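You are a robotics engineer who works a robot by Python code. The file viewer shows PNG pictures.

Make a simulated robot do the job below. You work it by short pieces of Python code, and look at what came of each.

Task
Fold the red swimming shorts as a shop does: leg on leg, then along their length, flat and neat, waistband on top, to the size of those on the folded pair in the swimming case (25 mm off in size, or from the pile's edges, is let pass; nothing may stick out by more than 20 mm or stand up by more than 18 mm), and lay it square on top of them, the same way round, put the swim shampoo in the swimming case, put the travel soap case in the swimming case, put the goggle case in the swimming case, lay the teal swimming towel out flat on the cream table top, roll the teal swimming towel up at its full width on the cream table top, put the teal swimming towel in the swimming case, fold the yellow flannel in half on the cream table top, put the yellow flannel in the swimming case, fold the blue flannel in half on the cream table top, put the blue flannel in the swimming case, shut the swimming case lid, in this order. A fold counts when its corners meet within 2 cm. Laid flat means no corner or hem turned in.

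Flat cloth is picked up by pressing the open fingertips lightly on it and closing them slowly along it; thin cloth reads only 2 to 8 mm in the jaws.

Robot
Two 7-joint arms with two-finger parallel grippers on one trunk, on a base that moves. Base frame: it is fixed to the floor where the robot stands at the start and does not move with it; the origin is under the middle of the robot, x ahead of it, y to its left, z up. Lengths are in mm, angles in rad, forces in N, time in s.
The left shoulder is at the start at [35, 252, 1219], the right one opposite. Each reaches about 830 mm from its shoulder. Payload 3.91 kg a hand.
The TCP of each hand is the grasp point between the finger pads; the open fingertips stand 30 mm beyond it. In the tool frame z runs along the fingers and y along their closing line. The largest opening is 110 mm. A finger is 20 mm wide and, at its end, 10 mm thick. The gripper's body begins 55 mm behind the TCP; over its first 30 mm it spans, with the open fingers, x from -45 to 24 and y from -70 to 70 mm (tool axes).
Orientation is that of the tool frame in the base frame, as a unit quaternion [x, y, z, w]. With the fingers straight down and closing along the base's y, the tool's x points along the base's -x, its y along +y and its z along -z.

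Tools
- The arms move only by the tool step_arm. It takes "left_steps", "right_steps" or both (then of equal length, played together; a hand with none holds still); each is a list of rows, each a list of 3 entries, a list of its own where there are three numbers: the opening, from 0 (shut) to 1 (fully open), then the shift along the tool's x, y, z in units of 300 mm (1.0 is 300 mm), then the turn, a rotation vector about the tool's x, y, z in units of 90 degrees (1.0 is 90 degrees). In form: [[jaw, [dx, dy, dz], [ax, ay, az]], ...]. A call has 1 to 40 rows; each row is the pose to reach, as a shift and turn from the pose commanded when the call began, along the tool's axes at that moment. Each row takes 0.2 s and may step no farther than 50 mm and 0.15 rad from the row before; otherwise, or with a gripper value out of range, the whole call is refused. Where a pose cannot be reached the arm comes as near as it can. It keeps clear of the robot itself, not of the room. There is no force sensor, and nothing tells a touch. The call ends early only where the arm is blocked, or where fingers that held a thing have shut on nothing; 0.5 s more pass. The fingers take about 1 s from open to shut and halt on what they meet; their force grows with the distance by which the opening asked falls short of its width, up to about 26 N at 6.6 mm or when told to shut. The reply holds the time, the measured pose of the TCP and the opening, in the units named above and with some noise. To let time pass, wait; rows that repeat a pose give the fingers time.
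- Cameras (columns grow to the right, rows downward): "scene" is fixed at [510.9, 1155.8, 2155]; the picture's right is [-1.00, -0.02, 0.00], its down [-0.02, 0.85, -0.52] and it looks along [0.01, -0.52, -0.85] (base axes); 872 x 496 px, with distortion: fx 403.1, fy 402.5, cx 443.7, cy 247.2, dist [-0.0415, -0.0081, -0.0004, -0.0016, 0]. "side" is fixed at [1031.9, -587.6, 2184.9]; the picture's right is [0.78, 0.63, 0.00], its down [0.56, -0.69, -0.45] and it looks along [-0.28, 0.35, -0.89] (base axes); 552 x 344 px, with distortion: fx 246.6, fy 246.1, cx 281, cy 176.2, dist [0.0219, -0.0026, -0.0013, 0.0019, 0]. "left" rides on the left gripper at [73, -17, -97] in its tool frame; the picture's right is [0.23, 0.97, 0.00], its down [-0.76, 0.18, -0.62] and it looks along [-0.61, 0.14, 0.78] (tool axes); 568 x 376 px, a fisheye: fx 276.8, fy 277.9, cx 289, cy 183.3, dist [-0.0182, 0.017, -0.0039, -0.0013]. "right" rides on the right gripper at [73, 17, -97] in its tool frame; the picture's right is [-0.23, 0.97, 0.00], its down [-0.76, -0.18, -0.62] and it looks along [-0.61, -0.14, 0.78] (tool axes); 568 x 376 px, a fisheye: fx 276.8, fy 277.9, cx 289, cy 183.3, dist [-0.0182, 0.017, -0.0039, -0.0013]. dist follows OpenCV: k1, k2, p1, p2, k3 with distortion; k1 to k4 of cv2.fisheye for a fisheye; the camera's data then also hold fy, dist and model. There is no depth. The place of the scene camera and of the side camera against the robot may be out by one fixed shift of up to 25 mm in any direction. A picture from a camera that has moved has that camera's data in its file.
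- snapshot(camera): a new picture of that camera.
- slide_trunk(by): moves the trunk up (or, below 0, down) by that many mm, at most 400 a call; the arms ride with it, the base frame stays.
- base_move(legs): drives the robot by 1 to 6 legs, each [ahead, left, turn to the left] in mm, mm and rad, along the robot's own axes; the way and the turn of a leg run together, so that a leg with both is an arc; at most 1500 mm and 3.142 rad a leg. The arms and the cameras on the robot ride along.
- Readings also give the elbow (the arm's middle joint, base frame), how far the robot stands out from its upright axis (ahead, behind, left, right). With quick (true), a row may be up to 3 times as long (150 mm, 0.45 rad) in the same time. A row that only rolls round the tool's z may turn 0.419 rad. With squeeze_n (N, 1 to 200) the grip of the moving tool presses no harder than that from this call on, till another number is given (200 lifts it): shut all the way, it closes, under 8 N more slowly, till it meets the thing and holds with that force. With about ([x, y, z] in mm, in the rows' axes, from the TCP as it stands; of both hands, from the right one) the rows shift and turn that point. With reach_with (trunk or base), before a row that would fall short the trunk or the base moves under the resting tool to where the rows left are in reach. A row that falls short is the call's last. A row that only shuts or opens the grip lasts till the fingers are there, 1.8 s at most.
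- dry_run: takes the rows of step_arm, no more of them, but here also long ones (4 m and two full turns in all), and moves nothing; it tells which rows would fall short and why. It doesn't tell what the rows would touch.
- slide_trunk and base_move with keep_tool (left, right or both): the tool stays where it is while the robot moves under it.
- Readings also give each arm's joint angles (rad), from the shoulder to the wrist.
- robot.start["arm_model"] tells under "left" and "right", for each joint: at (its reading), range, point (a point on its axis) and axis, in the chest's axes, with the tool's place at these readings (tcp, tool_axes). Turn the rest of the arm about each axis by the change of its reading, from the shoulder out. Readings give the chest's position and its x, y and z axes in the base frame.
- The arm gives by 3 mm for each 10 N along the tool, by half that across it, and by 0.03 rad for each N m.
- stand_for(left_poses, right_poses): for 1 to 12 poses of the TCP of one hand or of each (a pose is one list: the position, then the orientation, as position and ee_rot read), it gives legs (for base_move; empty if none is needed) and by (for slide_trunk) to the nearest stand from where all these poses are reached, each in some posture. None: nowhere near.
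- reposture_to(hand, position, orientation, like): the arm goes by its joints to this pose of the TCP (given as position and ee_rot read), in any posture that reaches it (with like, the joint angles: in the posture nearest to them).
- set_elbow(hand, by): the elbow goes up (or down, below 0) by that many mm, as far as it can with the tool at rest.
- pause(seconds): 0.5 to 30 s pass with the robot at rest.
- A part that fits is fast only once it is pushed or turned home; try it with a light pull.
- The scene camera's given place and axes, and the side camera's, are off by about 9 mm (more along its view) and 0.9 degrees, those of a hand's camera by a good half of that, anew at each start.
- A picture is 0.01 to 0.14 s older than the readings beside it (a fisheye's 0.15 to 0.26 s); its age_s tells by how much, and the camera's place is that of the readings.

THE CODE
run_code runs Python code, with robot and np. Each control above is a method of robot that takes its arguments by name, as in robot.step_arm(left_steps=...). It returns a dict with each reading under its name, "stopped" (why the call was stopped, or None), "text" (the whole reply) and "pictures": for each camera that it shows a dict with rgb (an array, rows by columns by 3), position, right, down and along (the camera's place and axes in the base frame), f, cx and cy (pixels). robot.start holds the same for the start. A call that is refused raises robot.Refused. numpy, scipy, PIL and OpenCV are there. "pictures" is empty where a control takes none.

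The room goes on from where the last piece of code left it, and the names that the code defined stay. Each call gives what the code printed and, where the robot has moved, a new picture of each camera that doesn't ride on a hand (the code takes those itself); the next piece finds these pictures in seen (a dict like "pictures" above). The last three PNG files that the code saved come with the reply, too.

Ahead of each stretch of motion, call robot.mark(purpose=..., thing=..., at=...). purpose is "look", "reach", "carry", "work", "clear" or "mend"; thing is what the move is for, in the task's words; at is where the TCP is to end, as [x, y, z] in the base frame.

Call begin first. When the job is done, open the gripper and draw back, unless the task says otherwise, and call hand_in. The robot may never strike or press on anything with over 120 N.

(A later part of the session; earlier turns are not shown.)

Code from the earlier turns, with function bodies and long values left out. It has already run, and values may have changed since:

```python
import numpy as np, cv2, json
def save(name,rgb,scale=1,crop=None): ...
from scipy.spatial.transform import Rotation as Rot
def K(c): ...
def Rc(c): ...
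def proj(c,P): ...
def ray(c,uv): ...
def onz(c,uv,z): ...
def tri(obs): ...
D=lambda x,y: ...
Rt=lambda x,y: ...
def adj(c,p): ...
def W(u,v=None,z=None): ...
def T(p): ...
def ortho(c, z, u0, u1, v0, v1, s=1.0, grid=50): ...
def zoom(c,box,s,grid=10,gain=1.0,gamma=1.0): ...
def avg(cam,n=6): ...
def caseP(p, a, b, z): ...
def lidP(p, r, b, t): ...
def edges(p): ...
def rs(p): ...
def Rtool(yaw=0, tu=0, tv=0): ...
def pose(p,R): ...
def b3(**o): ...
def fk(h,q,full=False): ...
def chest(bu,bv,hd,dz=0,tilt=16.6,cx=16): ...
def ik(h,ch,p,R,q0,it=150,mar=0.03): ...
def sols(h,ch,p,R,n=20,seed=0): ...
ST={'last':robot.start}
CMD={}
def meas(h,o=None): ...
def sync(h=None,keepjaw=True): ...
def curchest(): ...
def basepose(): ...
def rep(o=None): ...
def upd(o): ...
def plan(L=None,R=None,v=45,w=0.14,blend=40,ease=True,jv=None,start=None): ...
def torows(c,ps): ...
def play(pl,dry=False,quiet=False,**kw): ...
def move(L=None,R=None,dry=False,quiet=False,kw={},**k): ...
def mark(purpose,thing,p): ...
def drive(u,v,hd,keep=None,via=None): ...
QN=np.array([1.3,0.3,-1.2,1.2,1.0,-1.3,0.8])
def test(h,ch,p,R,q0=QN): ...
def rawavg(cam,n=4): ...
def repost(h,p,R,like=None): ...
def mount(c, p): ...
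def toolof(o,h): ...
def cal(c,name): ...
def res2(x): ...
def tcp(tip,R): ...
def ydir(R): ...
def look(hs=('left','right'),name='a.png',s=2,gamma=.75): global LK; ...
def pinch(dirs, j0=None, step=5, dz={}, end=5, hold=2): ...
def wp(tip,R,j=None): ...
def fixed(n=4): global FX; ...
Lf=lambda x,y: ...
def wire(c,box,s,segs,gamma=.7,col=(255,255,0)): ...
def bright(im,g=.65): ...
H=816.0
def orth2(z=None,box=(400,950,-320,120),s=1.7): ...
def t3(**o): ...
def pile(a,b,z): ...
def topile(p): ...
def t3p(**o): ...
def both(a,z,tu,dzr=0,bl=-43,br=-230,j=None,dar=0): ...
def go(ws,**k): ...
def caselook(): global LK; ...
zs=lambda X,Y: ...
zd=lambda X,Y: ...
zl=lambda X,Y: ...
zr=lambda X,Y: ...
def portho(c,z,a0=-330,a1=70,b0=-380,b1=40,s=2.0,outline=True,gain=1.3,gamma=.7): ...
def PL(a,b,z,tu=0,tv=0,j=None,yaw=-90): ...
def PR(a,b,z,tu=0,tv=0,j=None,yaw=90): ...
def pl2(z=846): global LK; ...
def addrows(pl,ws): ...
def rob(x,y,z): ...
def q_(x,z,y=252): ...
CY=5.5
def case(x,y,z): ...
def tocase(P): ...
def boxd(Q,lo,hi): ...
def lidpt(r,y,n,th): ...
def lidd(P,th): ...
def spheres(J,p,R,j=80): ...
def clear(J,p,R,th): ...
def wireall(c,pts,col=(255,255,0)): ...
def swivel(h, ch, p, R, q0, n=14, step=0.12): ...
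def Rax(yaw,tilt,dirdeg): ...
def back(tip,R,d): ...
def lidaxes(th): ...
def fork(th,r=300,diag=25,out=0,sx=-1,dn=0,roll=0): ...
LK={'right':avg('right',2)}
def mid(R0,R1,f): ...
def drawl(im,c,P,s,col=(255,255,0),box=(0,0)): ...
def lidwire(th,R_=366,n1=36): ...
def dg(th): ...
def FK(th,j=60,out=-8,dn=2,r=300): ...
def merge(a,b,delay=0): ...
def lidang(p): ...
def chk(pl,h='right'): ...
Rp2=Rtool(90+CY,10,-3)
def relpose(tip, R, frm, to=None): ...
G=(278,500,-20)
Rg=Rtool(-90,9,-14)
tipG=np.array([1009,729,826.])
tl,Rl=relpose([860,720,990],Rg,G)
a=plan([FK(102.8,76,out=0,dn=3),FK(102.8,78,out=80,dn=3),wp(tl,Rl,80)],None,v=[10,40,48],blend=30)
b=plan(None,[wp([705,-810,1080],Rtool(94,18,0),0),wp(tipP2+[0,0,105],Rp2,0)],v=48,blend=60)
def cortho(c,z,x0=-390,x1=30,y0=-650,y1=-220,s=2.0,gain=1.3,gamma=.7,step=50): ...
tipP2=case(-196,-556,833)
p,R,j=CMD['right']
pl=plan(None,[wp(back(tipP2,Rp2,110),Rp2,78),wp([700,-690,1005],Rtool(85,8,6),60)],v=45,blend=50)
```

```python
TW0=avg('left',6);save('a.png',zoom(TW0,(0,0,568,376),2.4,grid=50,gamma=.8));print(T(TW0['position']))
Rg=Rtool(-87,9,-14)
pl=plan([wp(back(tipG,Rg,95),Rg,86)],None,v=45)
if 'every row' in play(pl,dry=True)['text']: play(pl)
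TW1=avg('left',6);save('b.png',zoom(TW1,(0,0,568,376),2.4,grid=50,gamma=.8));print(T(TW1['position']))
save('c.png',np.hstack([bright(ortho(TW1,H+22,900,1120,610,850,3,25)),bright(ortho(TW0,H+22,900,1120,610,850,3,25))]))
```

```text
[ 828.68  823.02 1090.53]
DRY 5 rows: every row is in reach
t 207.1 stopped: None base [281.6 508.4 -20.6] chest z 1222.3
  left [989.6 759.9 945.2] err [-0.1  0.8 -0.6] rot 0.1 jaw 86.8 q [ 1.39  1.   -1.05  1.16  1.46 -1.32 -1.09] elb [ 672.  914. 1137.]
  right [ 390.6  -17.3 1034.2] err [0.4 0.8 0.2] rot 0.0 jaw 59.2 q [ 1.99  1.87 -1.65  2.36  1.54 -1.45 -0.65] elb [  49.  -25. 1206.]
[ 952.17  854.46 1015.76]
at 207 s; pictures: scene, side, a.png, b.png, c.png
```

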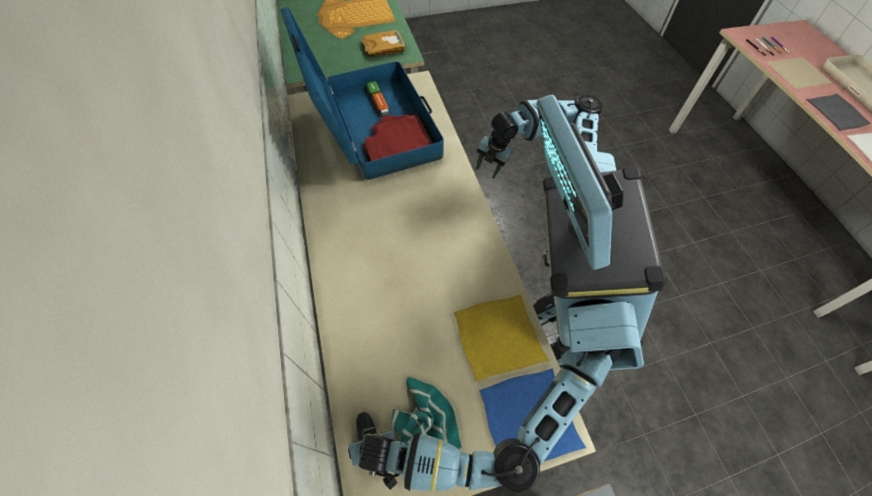

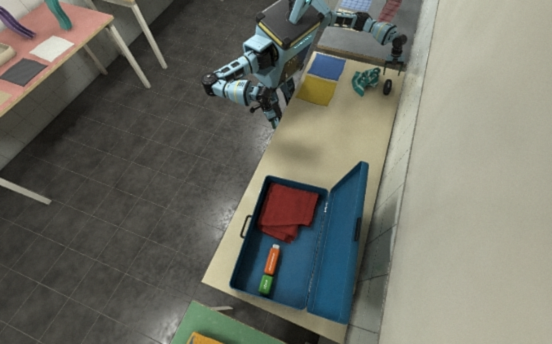

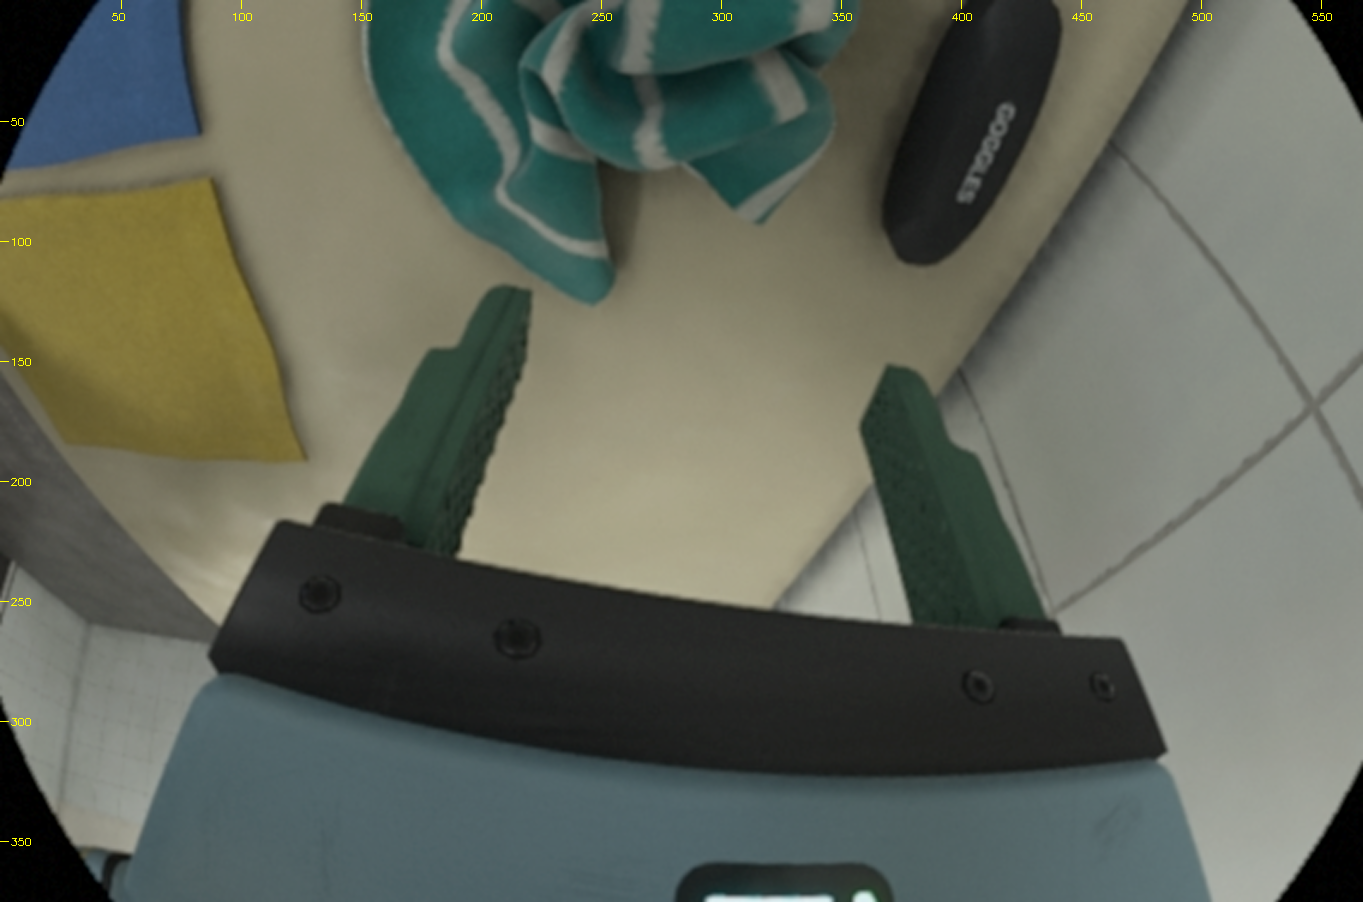

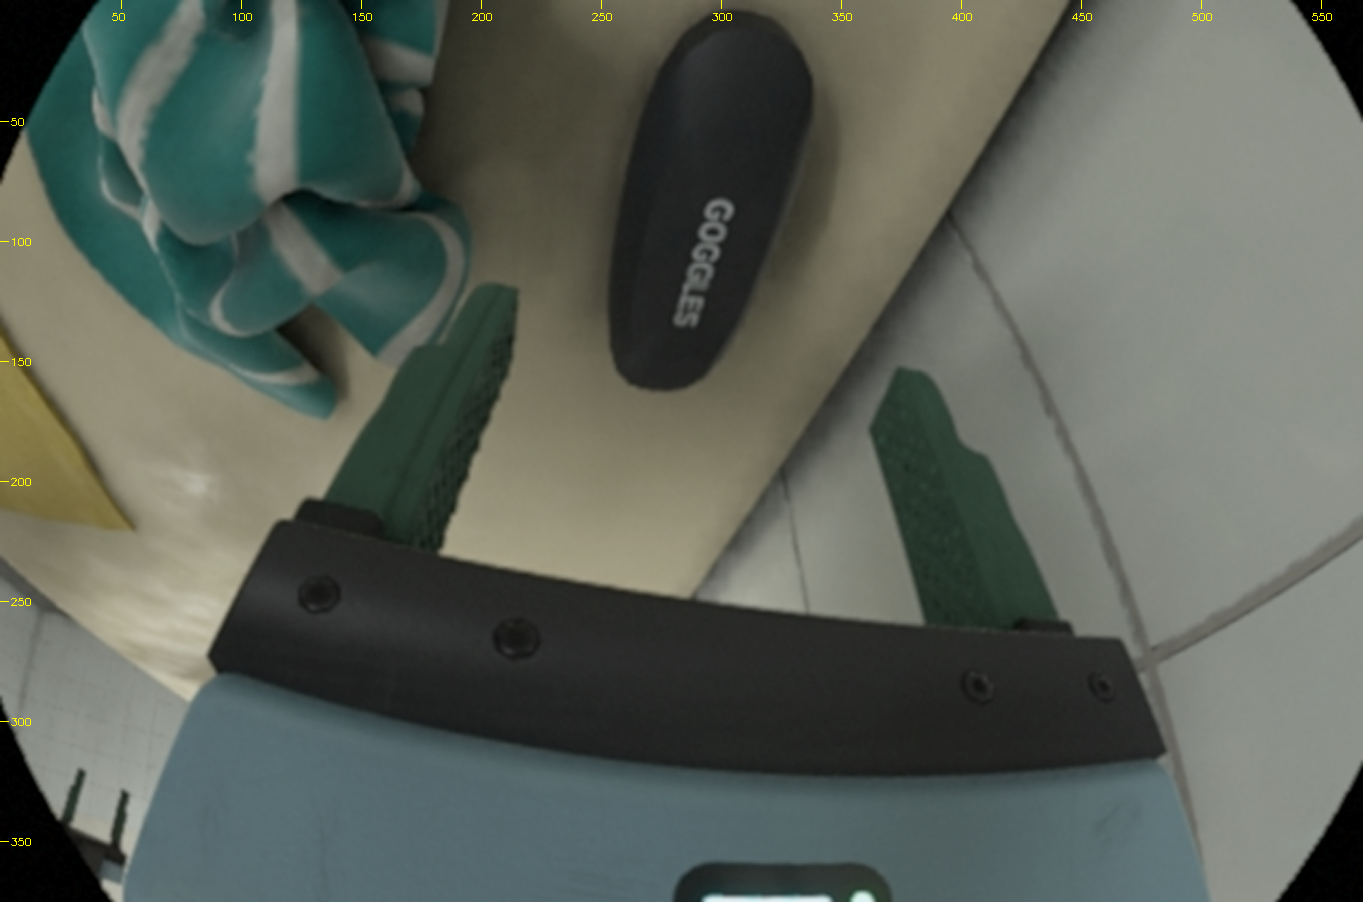

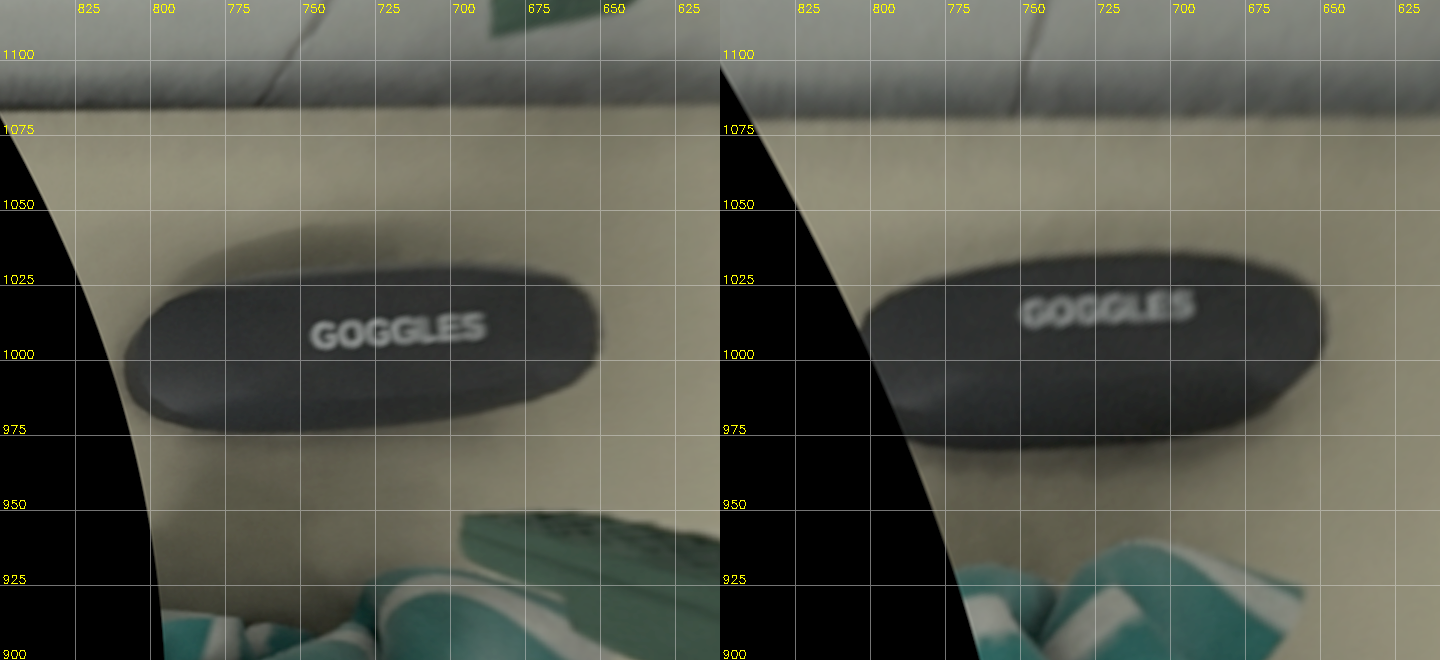

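```python
Rg=Rtool(-86.5,8,-14);tipG=np.array([1005.5,727,826.5])
pl=plan([wp(tipG,Rg,70)],None,v=30)
if 'every row' in play(pl,dry=True)['text']: play(pl)
p,R,j=CMD['left'];play({'left':[(p,R,0)]})
look(('left',))
```

```text
DRY 5 rows: every row is in reach
t 208.8 stopped: None base [281.6 508.4 -20.6] chest z 1222.5
  left [1001.6  734.3  854.1] err [ 0.2  0.  -1.2] rot 0.2 jaw 68.8 q [ 1.32  0.83 -1.11  0.91  1.44 -1.18 -1.18] elb [ 686.  866. 1102.]
  right [ 390.6  -17.4 1034.2] err [0.3 0.7 0.2] rot 0.0 jaw 59.2 q [ 1.99  1.87 -1.65  2.35  1.54 -1.45 -0.65] elb [  49.  -25. 1206.]
t 209.9 stopped: None base [281.6 508.4 -20.6] chest z 1222.5
  left [1001.5  734.4  854.2] err [ 0.1  0.2 -1.1] rot 0.2 jaw 54.8 q [ 1.32  0.83 -1.1   0.91  1.44 -1.18 -1.18] elb [ 686.  866. 1102.]
  right [ 390.6  -17.3 1034.3] err [0.4 0.8 0.3] rot 0.0 jaw 59.2 q [ 1.99  1.87 -1.65  2.35  1.54 -1.45 -0.65] elb [  49.  -25. 1206.]
at 210 s; pictures: scene, side, a.png
```

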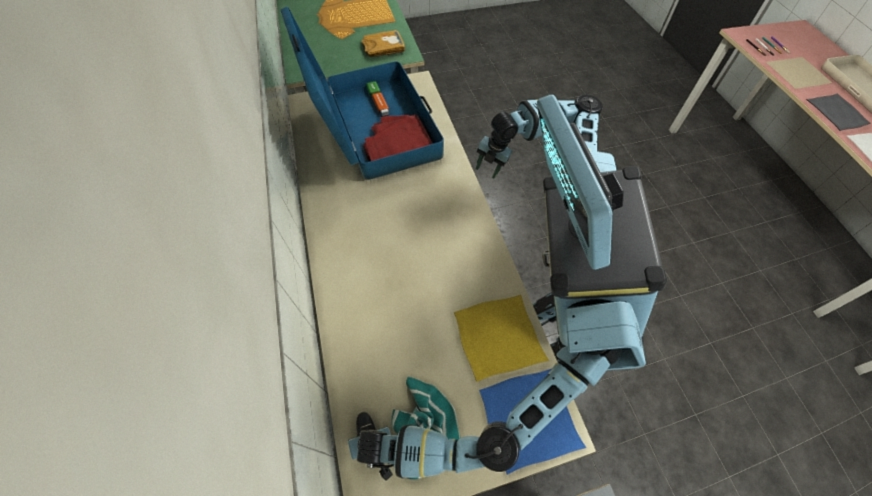

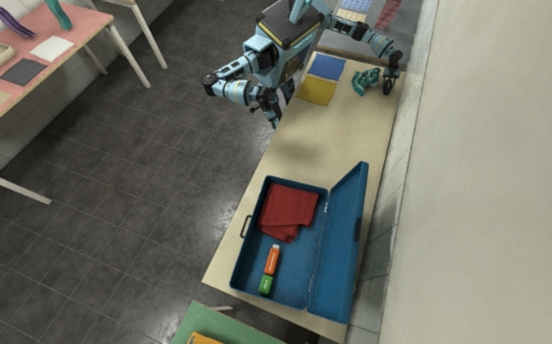

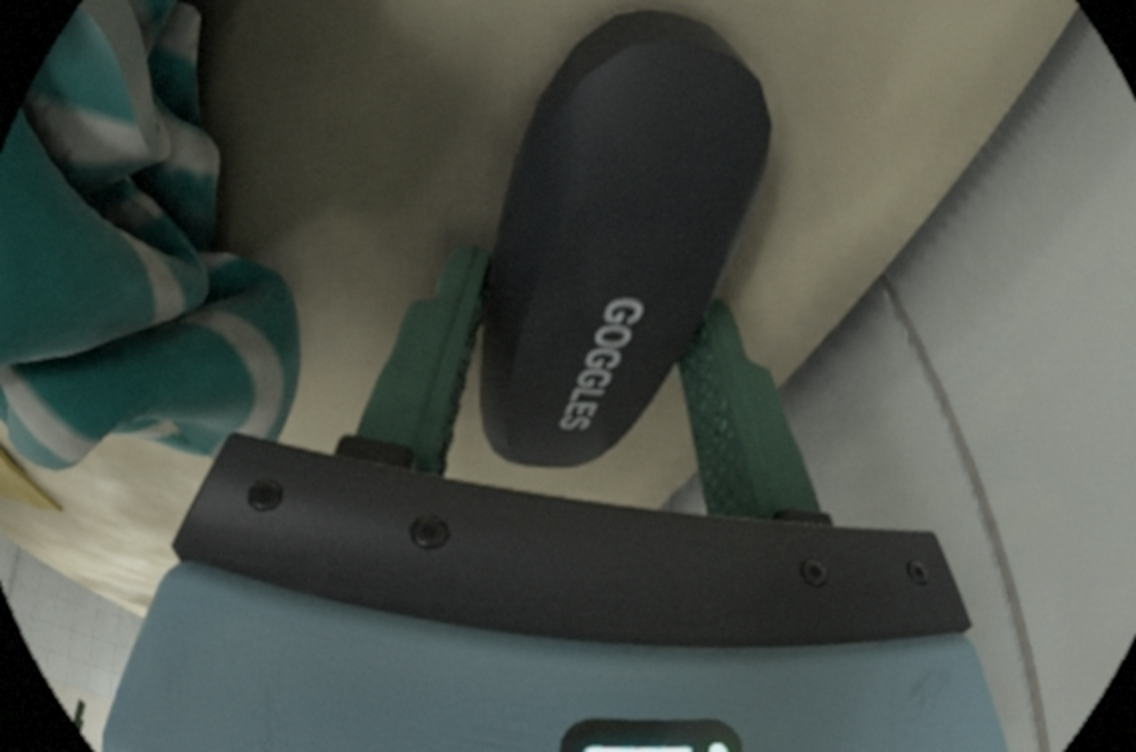

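```python
S2=(280,-455,-20.5);Rp3=Rtool(-90+CY,8,-14);tipP3=case(-130,-445,834)
print(test('left',chest(*S2),tcp(tipP3,Rp3),Rp3,ST['last']['left_joint angles']))
mark('carry','goggle case',tcp(tipP3,Rp3))
tl,Rl=relpose(tipP3+[-8,45,160],Rp3,S2)
pl=plan([wp(back(tipG,Rg,115),Rg,0),wp(tl,Rl,0)],None,v=[35,48],blend=50)
if 'every row' in play(pl,dry=True)['text']: play(pl)
assert ST['last']['left_opening']>45
drive(*S2)
look(('left',));save('b.png',cortho(LK['left'],845))
```

```text
left e=0 q=[ 1.36 -0.02 -1.36  1.17  0.9  -1.31  0.04] elb=[ 663. -369. 1064.] reach=567
DRY 16 rows: every row is in reach
t 213.6 stopped: None base [281.6 508.4 -20.6] chest z 1222.5
  left [ 729.5  288.6 1023. ] err [-0.1  0.4  0.2] rot 0.4 jaw 54.8 q [ 1.59  0.15 -1.26  1.57  1.13 -1.6   0.2 ] elb [ 715.  635. 1136.]
  right [ 390.8  -17.1 1034.2] err [0.5 1.  0.2] rot 0.0 jaw 59.2 q [ 1.99  1.87 -1.65  2.35  1.54 -1.45 -0.65] elb [  49.  -25. 1206.]
t 222.1 stopped: None base [ 284.8 -457.9  -20.2] chest z 1222.5
  left [ 733.5 -670.1 1022.7] err [0. 0. 0.] rot 0.0 jaw 54.8 q [ 1.59  0.15 -1.26  1.57  1.13 -1.6   0.2 ] elb [ 717. -324. 1135.]
  right [ 396.9 -978.6 1034.4] err [0. 0. 0.] rot 0.0 jaw 59.2 q [ 1.99  1.87 -1.65  2.35  1.54 -1.45 -0.65] elb [  56. -988. 1206.]
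at 222 s; pictures: scene, side, a.png, b.png
```

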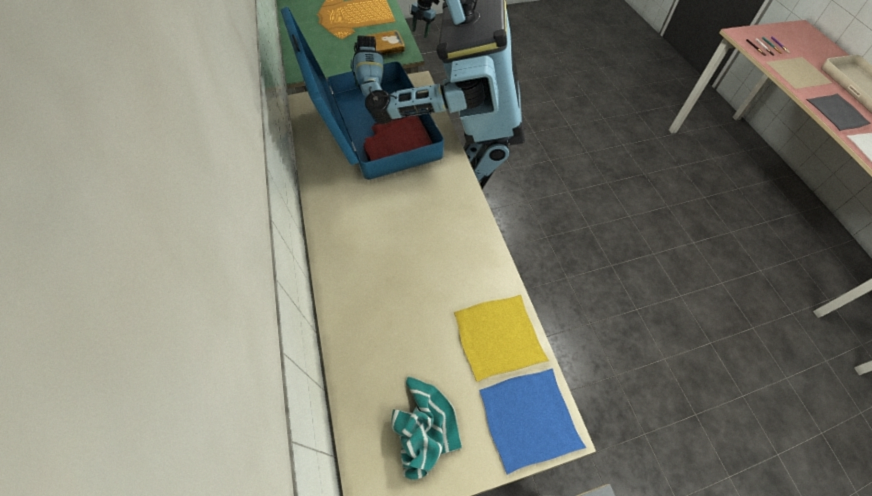

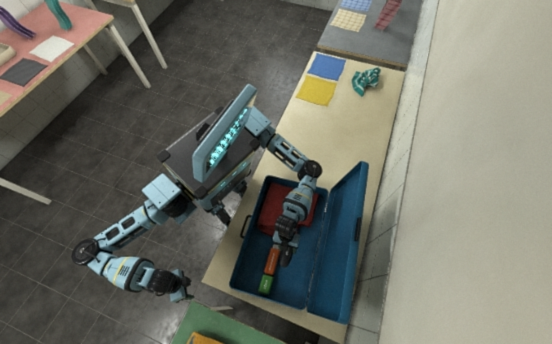

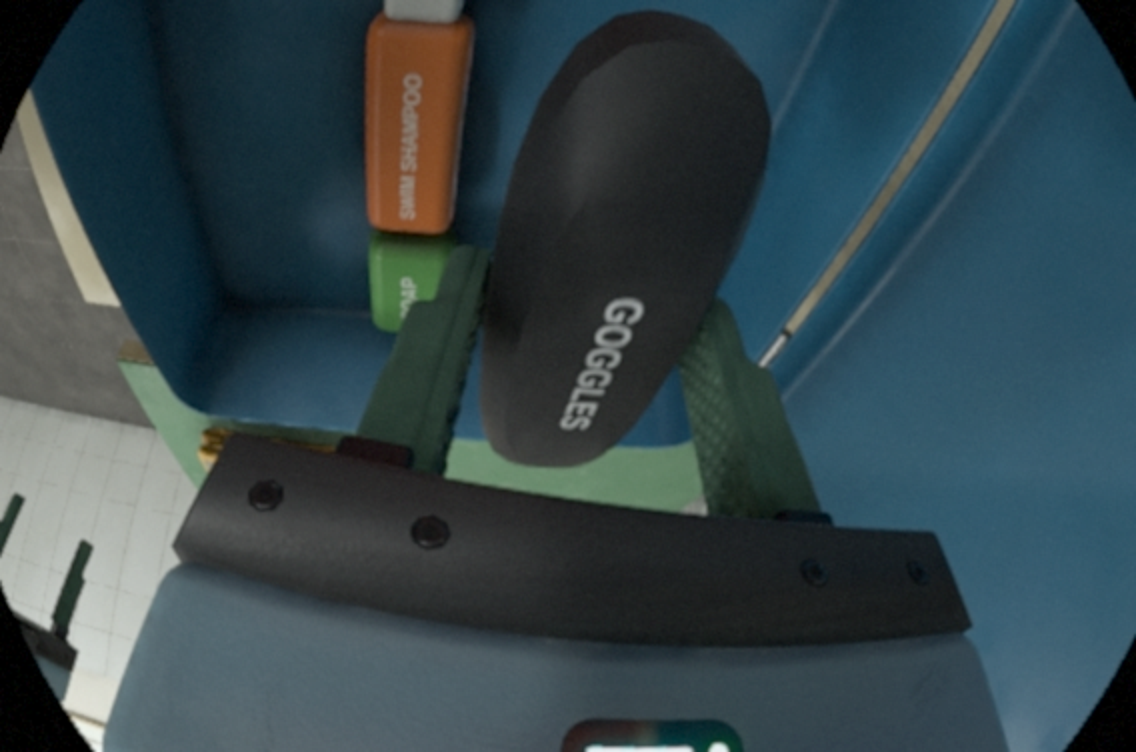

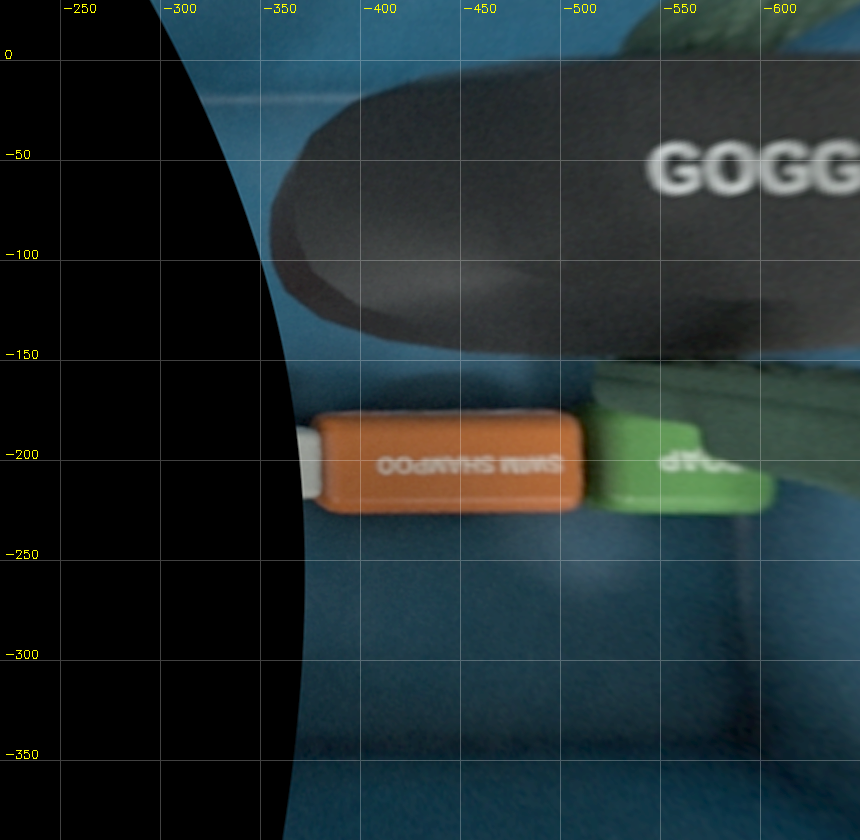

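```python
tipP3=case(-125,-447,833)
pl=plan([wp(tipP3+[0,3,45],Rp3,0),wp(tipP3,Rp3,0)],None,v=[42,16],blend=12)
if 'every row' in play(pl,dry=True)['text']: play(pl)
look(('left',))
```

```text
DRY 7 rows: every row is in reach
t 223.9 stopped: None base [ 284.9 -458.   -20.2] chest z 1222.5
  left [ 741.3 -720.8  862.2] err [-0.1  0.3  0.4] rot 0.4 jaw 54.8 q [ 1.4  -0.03 -1.42  1.17  0.95 -1.28  0.07] elb [ 673. -371. 1071.]
  right [ 396.9 -978.4 1034.7] err [-0.1  0.1  0.3] rot 0.1 jaw 59.2 q [ 1.99  1.87 -1.65  2.35  1.54 -1.45 -0.65] elb [  56. -988. 1206.]
at 224 s; pictures: scene, side, a.png
```

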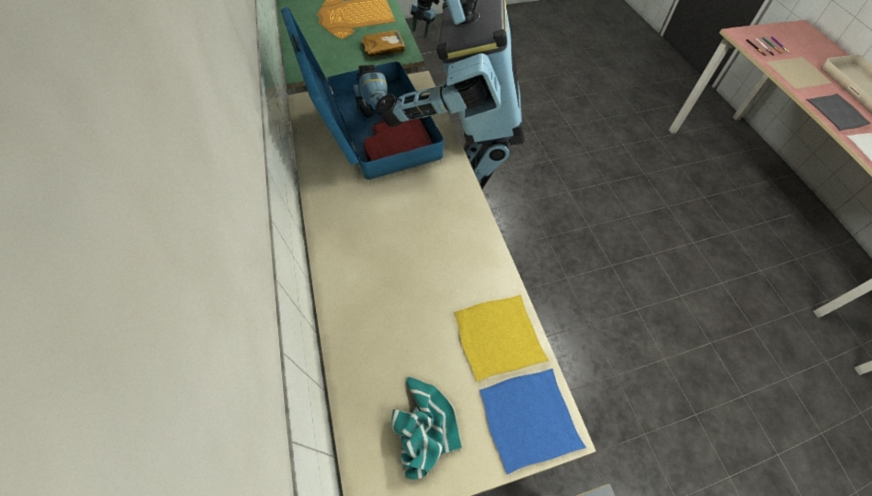

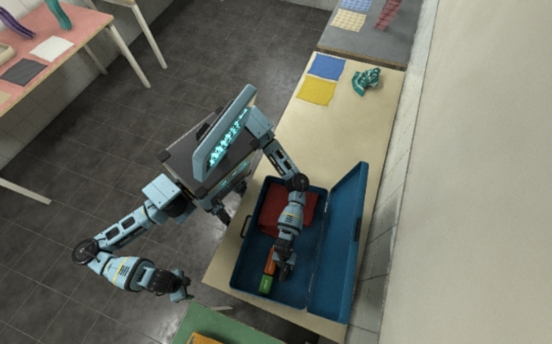

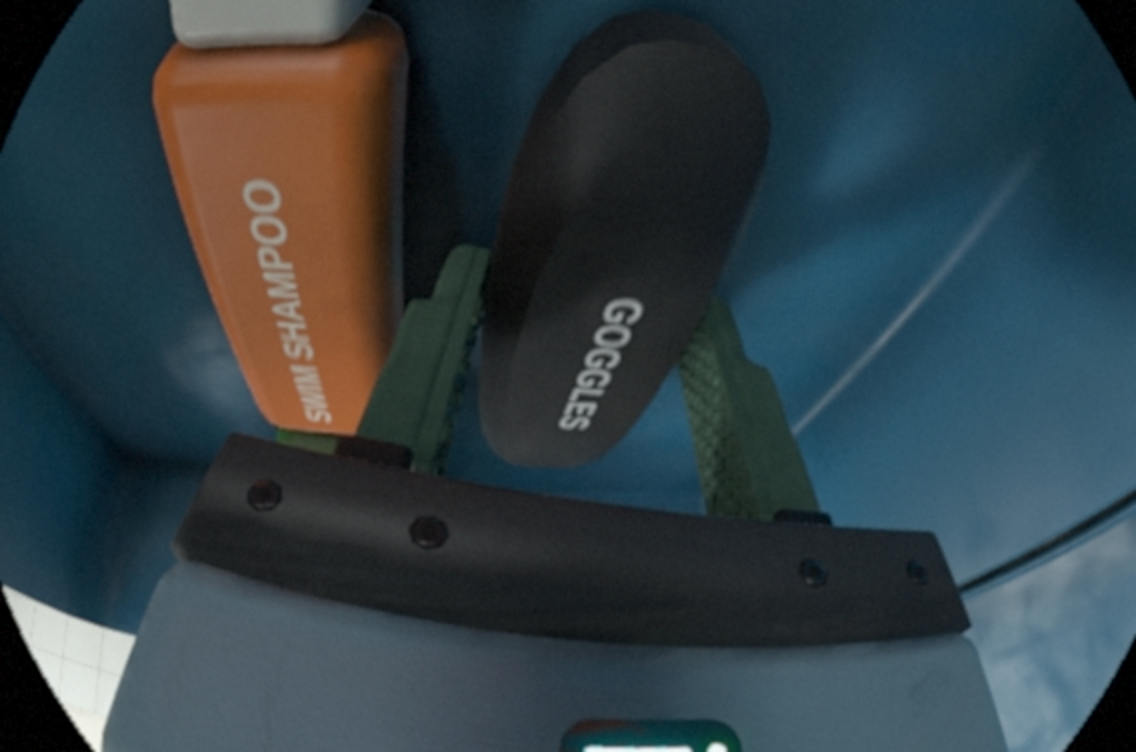

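```python
fixed(12)
save('a.png',np.hstack([bright(ortho(FX['scene'],H+4,700,980,540,900,2.6,25)),bright(ortho(TW0,H+4,700,980,540,900,2.6,25))]))
save('b.png',zoom(FX['scene'],(380,365,475,490),10,grid=10,gamma=.8))
save('c.png',np.hstack([zoom(TW0,(130,0,370,150),4,grid=20,gamma=.7,gain=1.2),zoom(TW1,(0,30,210,180),4,grid=20,gamma=.7,gain=1.2)]))
```

```text
at 224 s; pictures: a.png, b.png, c.png
```

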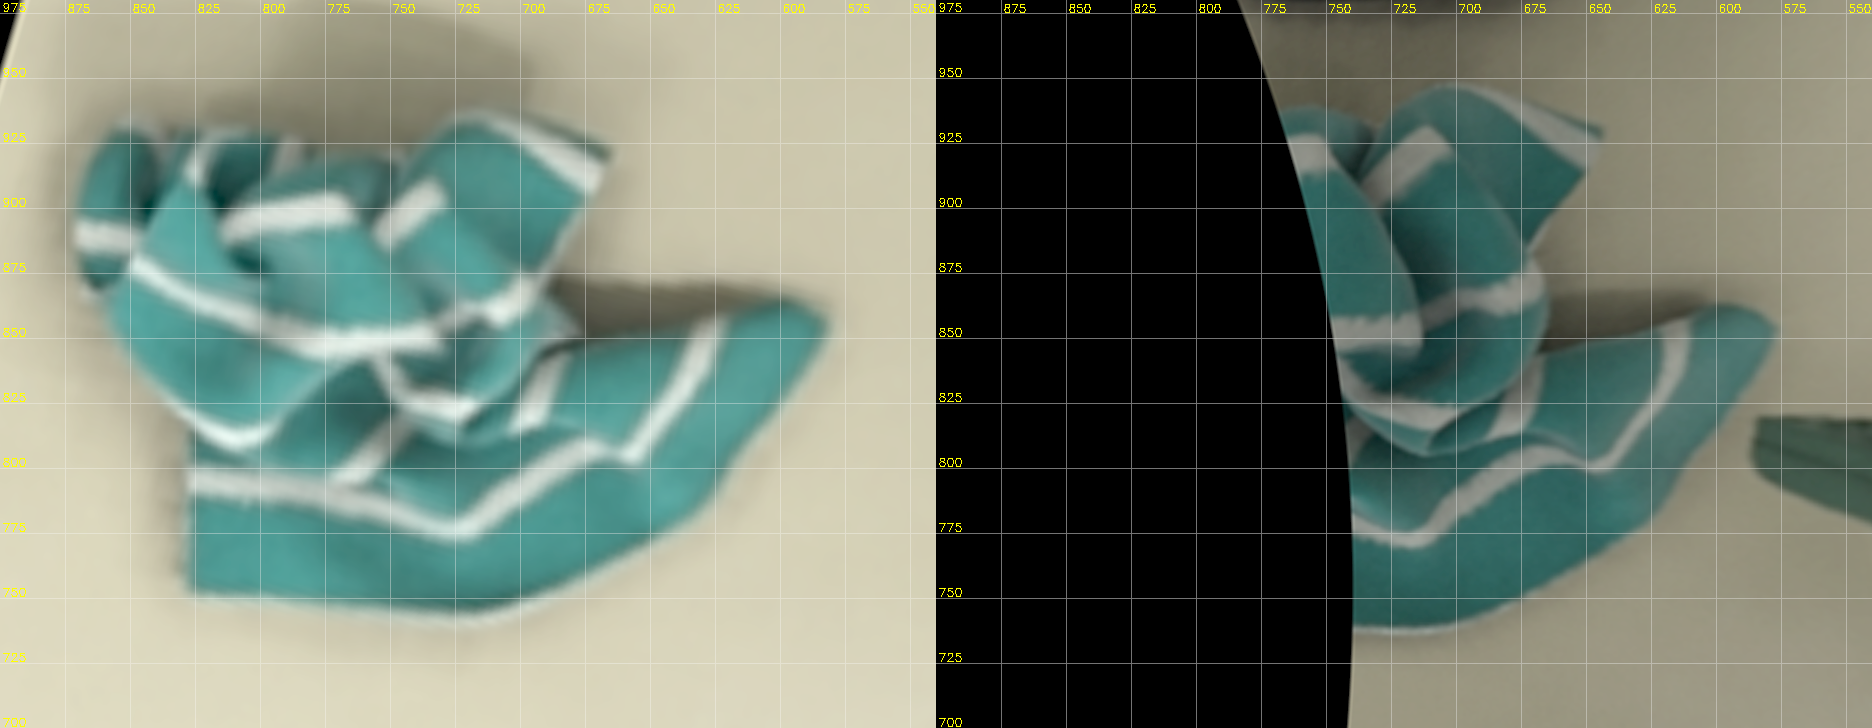

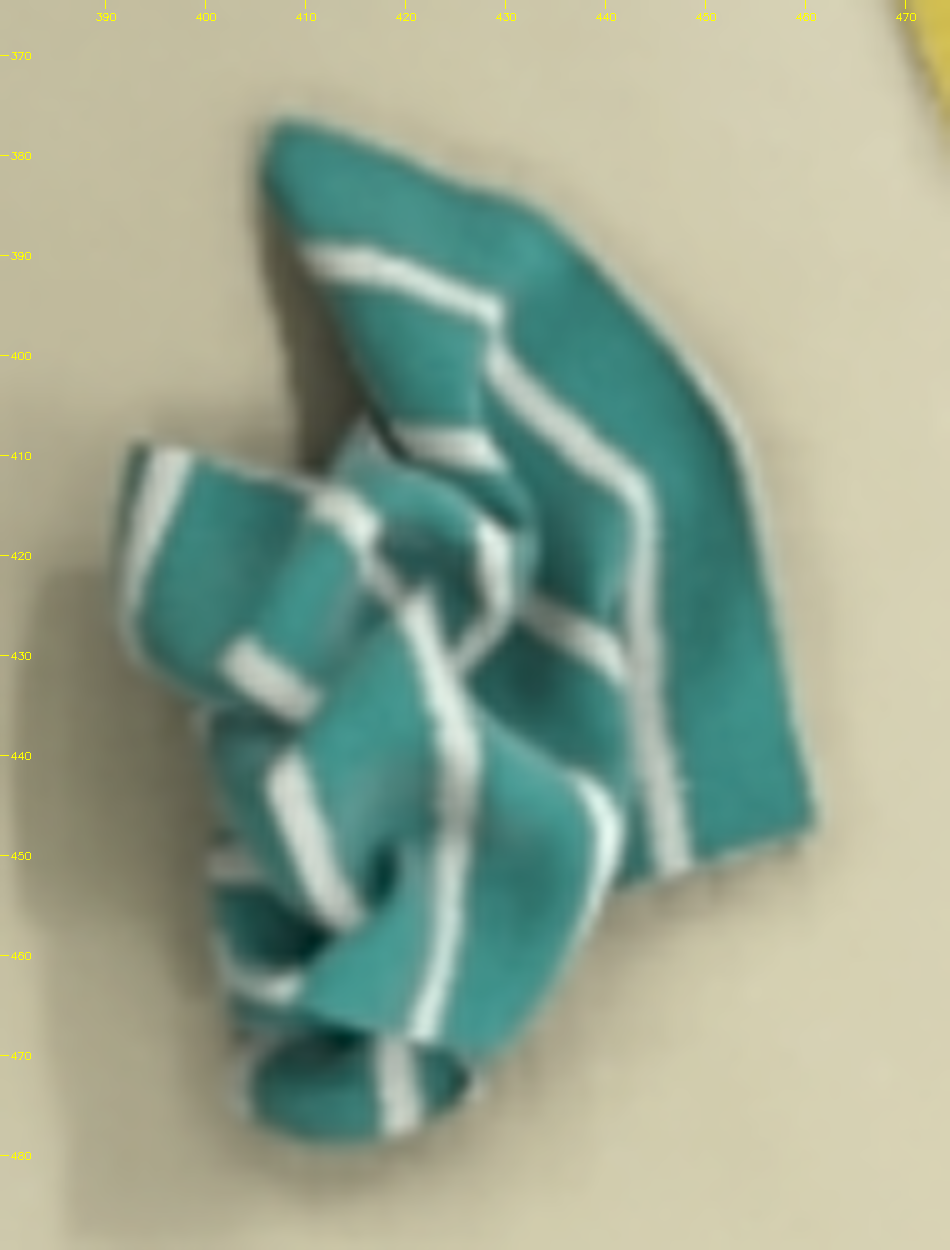

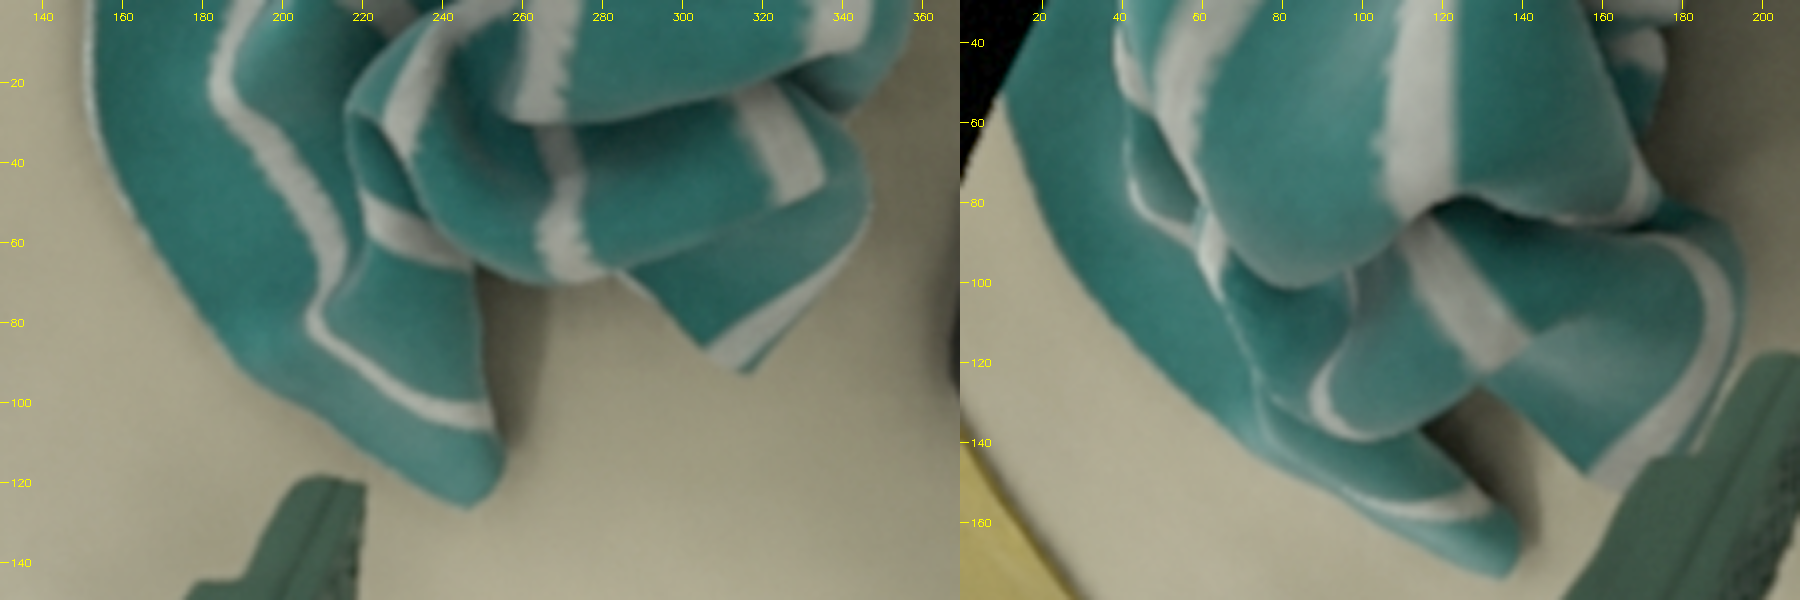

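```python
sp=robot.start['pictures'];print(sp.keys(),robot.start['stands out'])
s0=cal(dict(sp['side']),'side');s1=cal(dict(sp['scene']),'scene')
save('a.png',np.hstack([bright(ortho(s0,200,-500,600,-600,600,.7,100)),bright(ortho(s1,200,-500,600,-600,600,.7,100))]))
save('b.png',zoom(s1,(420,100,720,400),3,grid=0,gamma=.7))
save('c.png',zoom(s0,(100,40,300,240),4,grid=0,gamma=.7))
```

```text
dict_keys(['scene', 'right', 'left', 'side']) [340.0, 280.0, 550.0, 320.0]
at 224 s; pictures: a.png, b.png, c.png
```

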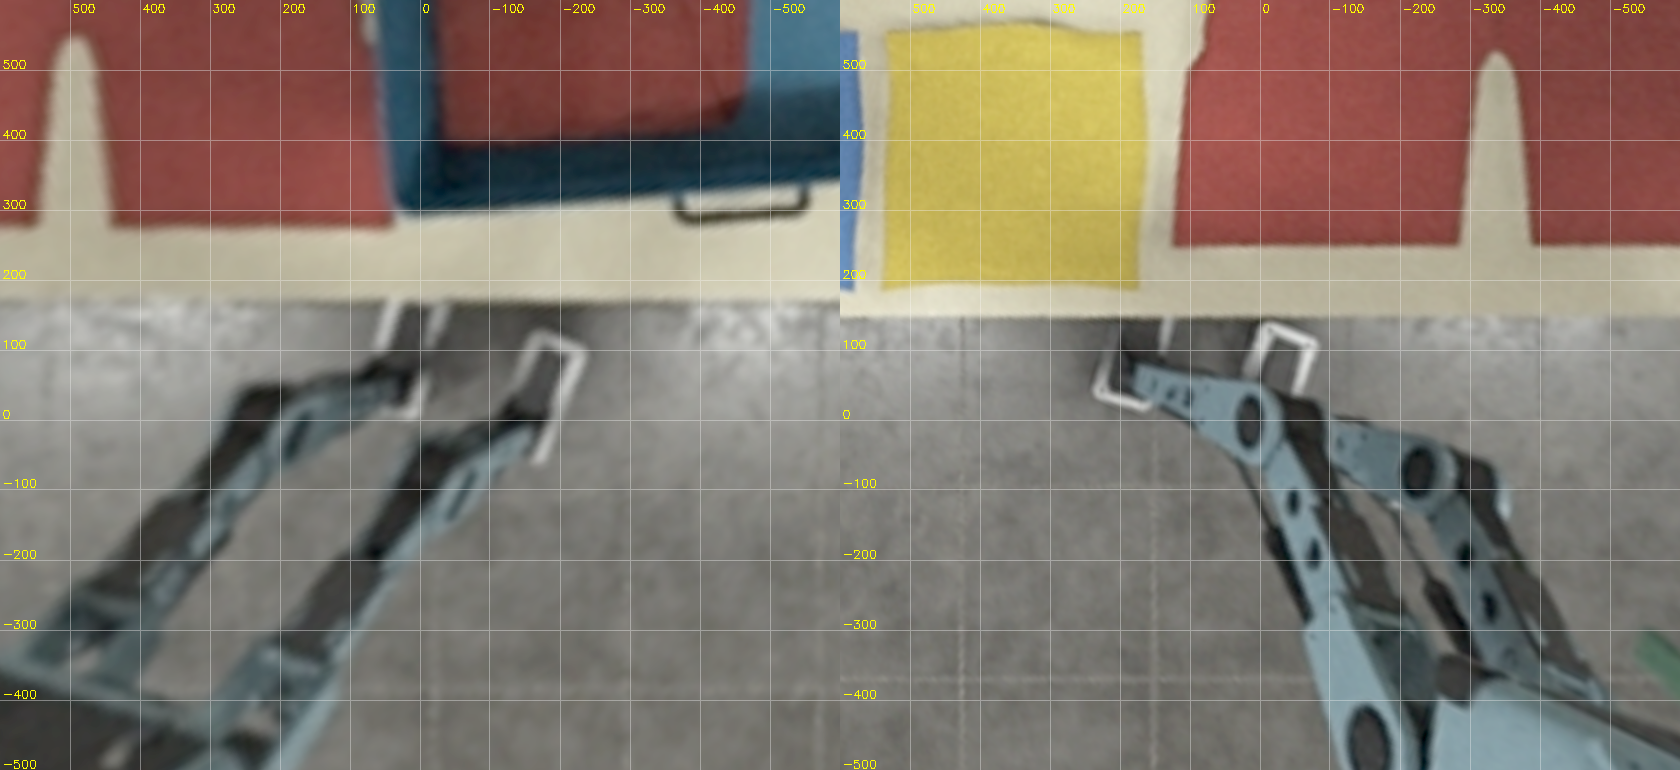

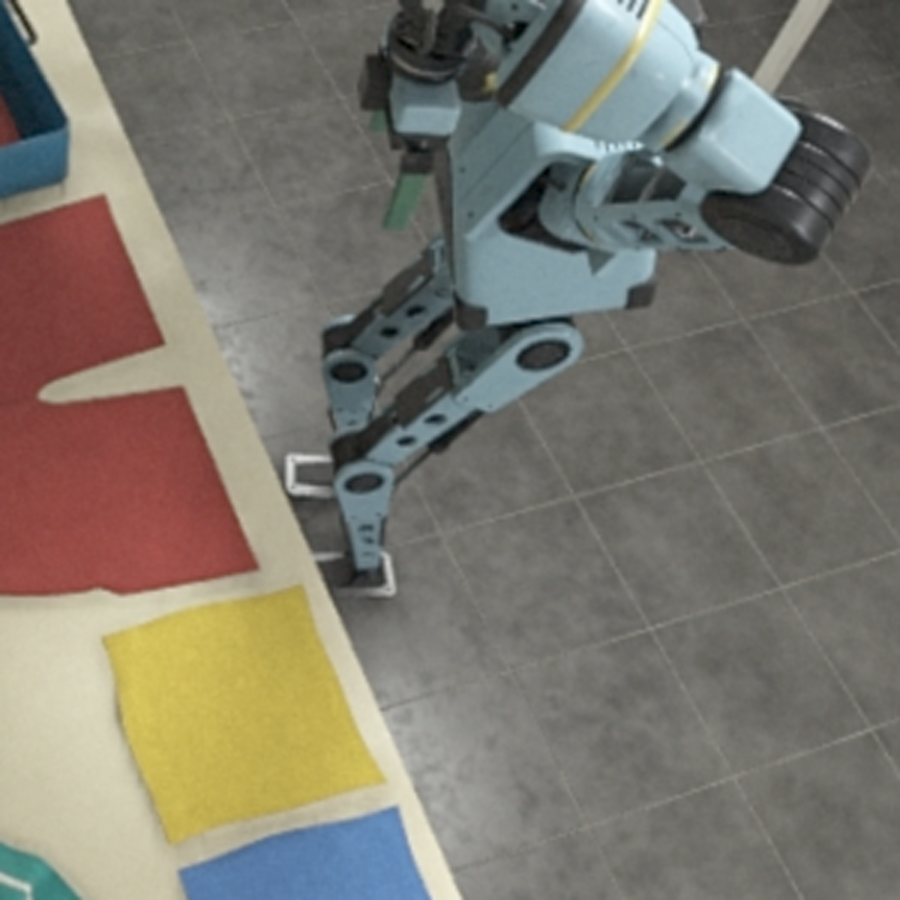

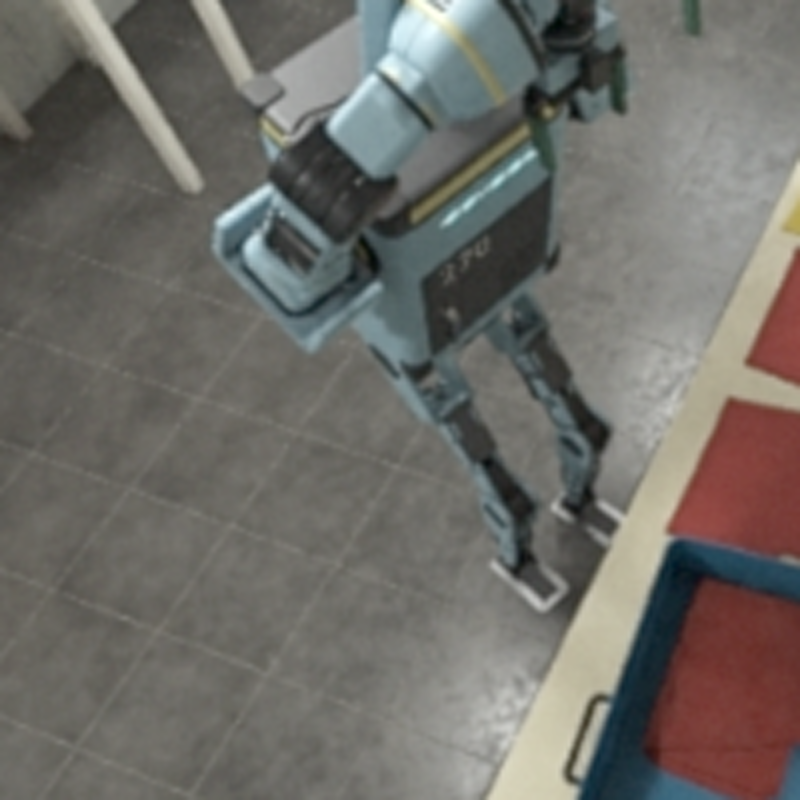

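```python
mark('clear','goggle case',tcp(tipP3+[-10,25,140],Rp3))
p,R,j=CMD['left'];ex=case(1,0,0)-case(0,0,0)
play({'left':[(p+ex*1+[0,0,-1.5],R,59),(p+ex*3+[0,0,0],R,66),(p+ex*3-12*T(R[:,2]),R,68)]},quiet=True)
S3=(275,620,10)
RA=Rtool(-96);RB=Rtool(144)
print(test('left',chest(*S3),tcp([770,810,818],RA),RA,QN));print(test('right',chest(*S3),tcp([850,605,818],RB),RB,QN))
tl,Rl=relpose([665,830,1000],RA,S3);tr,Rr=relpose([700,560,1000],RB,S3)
a=plan([wp(back(tipP3+ex*3,Rp3,115),Rp3,60),wp(tl,Rl,40)],None,v=[35,48],blend=40)
b=plan(None,[wp(tr,Rr,40)],v=48)
pl=merge(a,b,2)
if 'every row' in play(pl,dry=True)['text']: play(pl)
mark('reach','teal swimming towel',[810,710,848])
drive(*S3,via=[(275,80,-5)])
look();fixed(4);save('b.png',np.hstack([cortho(FX['scene'],845),cortho(FX['side'],845)]))
```

```text
left e=0 q=[ 1.45  0.35 -1.48  1.34  1.2  -1.43 -0.86] elb=[ 543. 1012. 1091.] reach=539
right e=0 q=[ 1.48  0.29 -1.48  1.11  1.26 -1.39 -1.5 ] elb=[ 666.  365. 1101.] reach=575
DRY 12 rows: every row is in reach
t 228.1 stopped: None base [ 284.8 -458.   -20.2] chest z 1223.3
  left [ 727.1 -472.8 1030.7] err [-0.5 -0.2  0.7] rot 0.2 jaw 39.0 q [ 1.67  0.63 -1.33  1.98  1.48 -1.75 -0.53] elb [ 730. -168. 1170.]
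  right [ 621.3 -723.  1029.5] err [-0.8  0.6 -0.5] rot 0.3 jaw 40.2 q [ 1.93  0.65 -1.65  2.03  1.61 -1.52 -0.96] elb [ 436. -969. 1235.]
t 238.4 stopped: None base [271.1 628.3  10.2] chest z 1223.3
  left [ 660.4  837.9 1030.5] err [0. 0. 0.] rot 0.0 jaw 39.0 q [ 1.67  0.63 -1.33  1.98  1.48 -1.75 -0.53] elb [ 507. 1101. 1170.]
  right [ 697.4  568.4 1029.8] err [0. 0. 0.] rot 0.0 jaw 40.2 q [ 1.93  0.65 -1.65  2.02  1.61 -1.52 -0.96] elb [ 662.  262. 1235.]
at 238 s; pictures: scene, side, a.png, b.png
```

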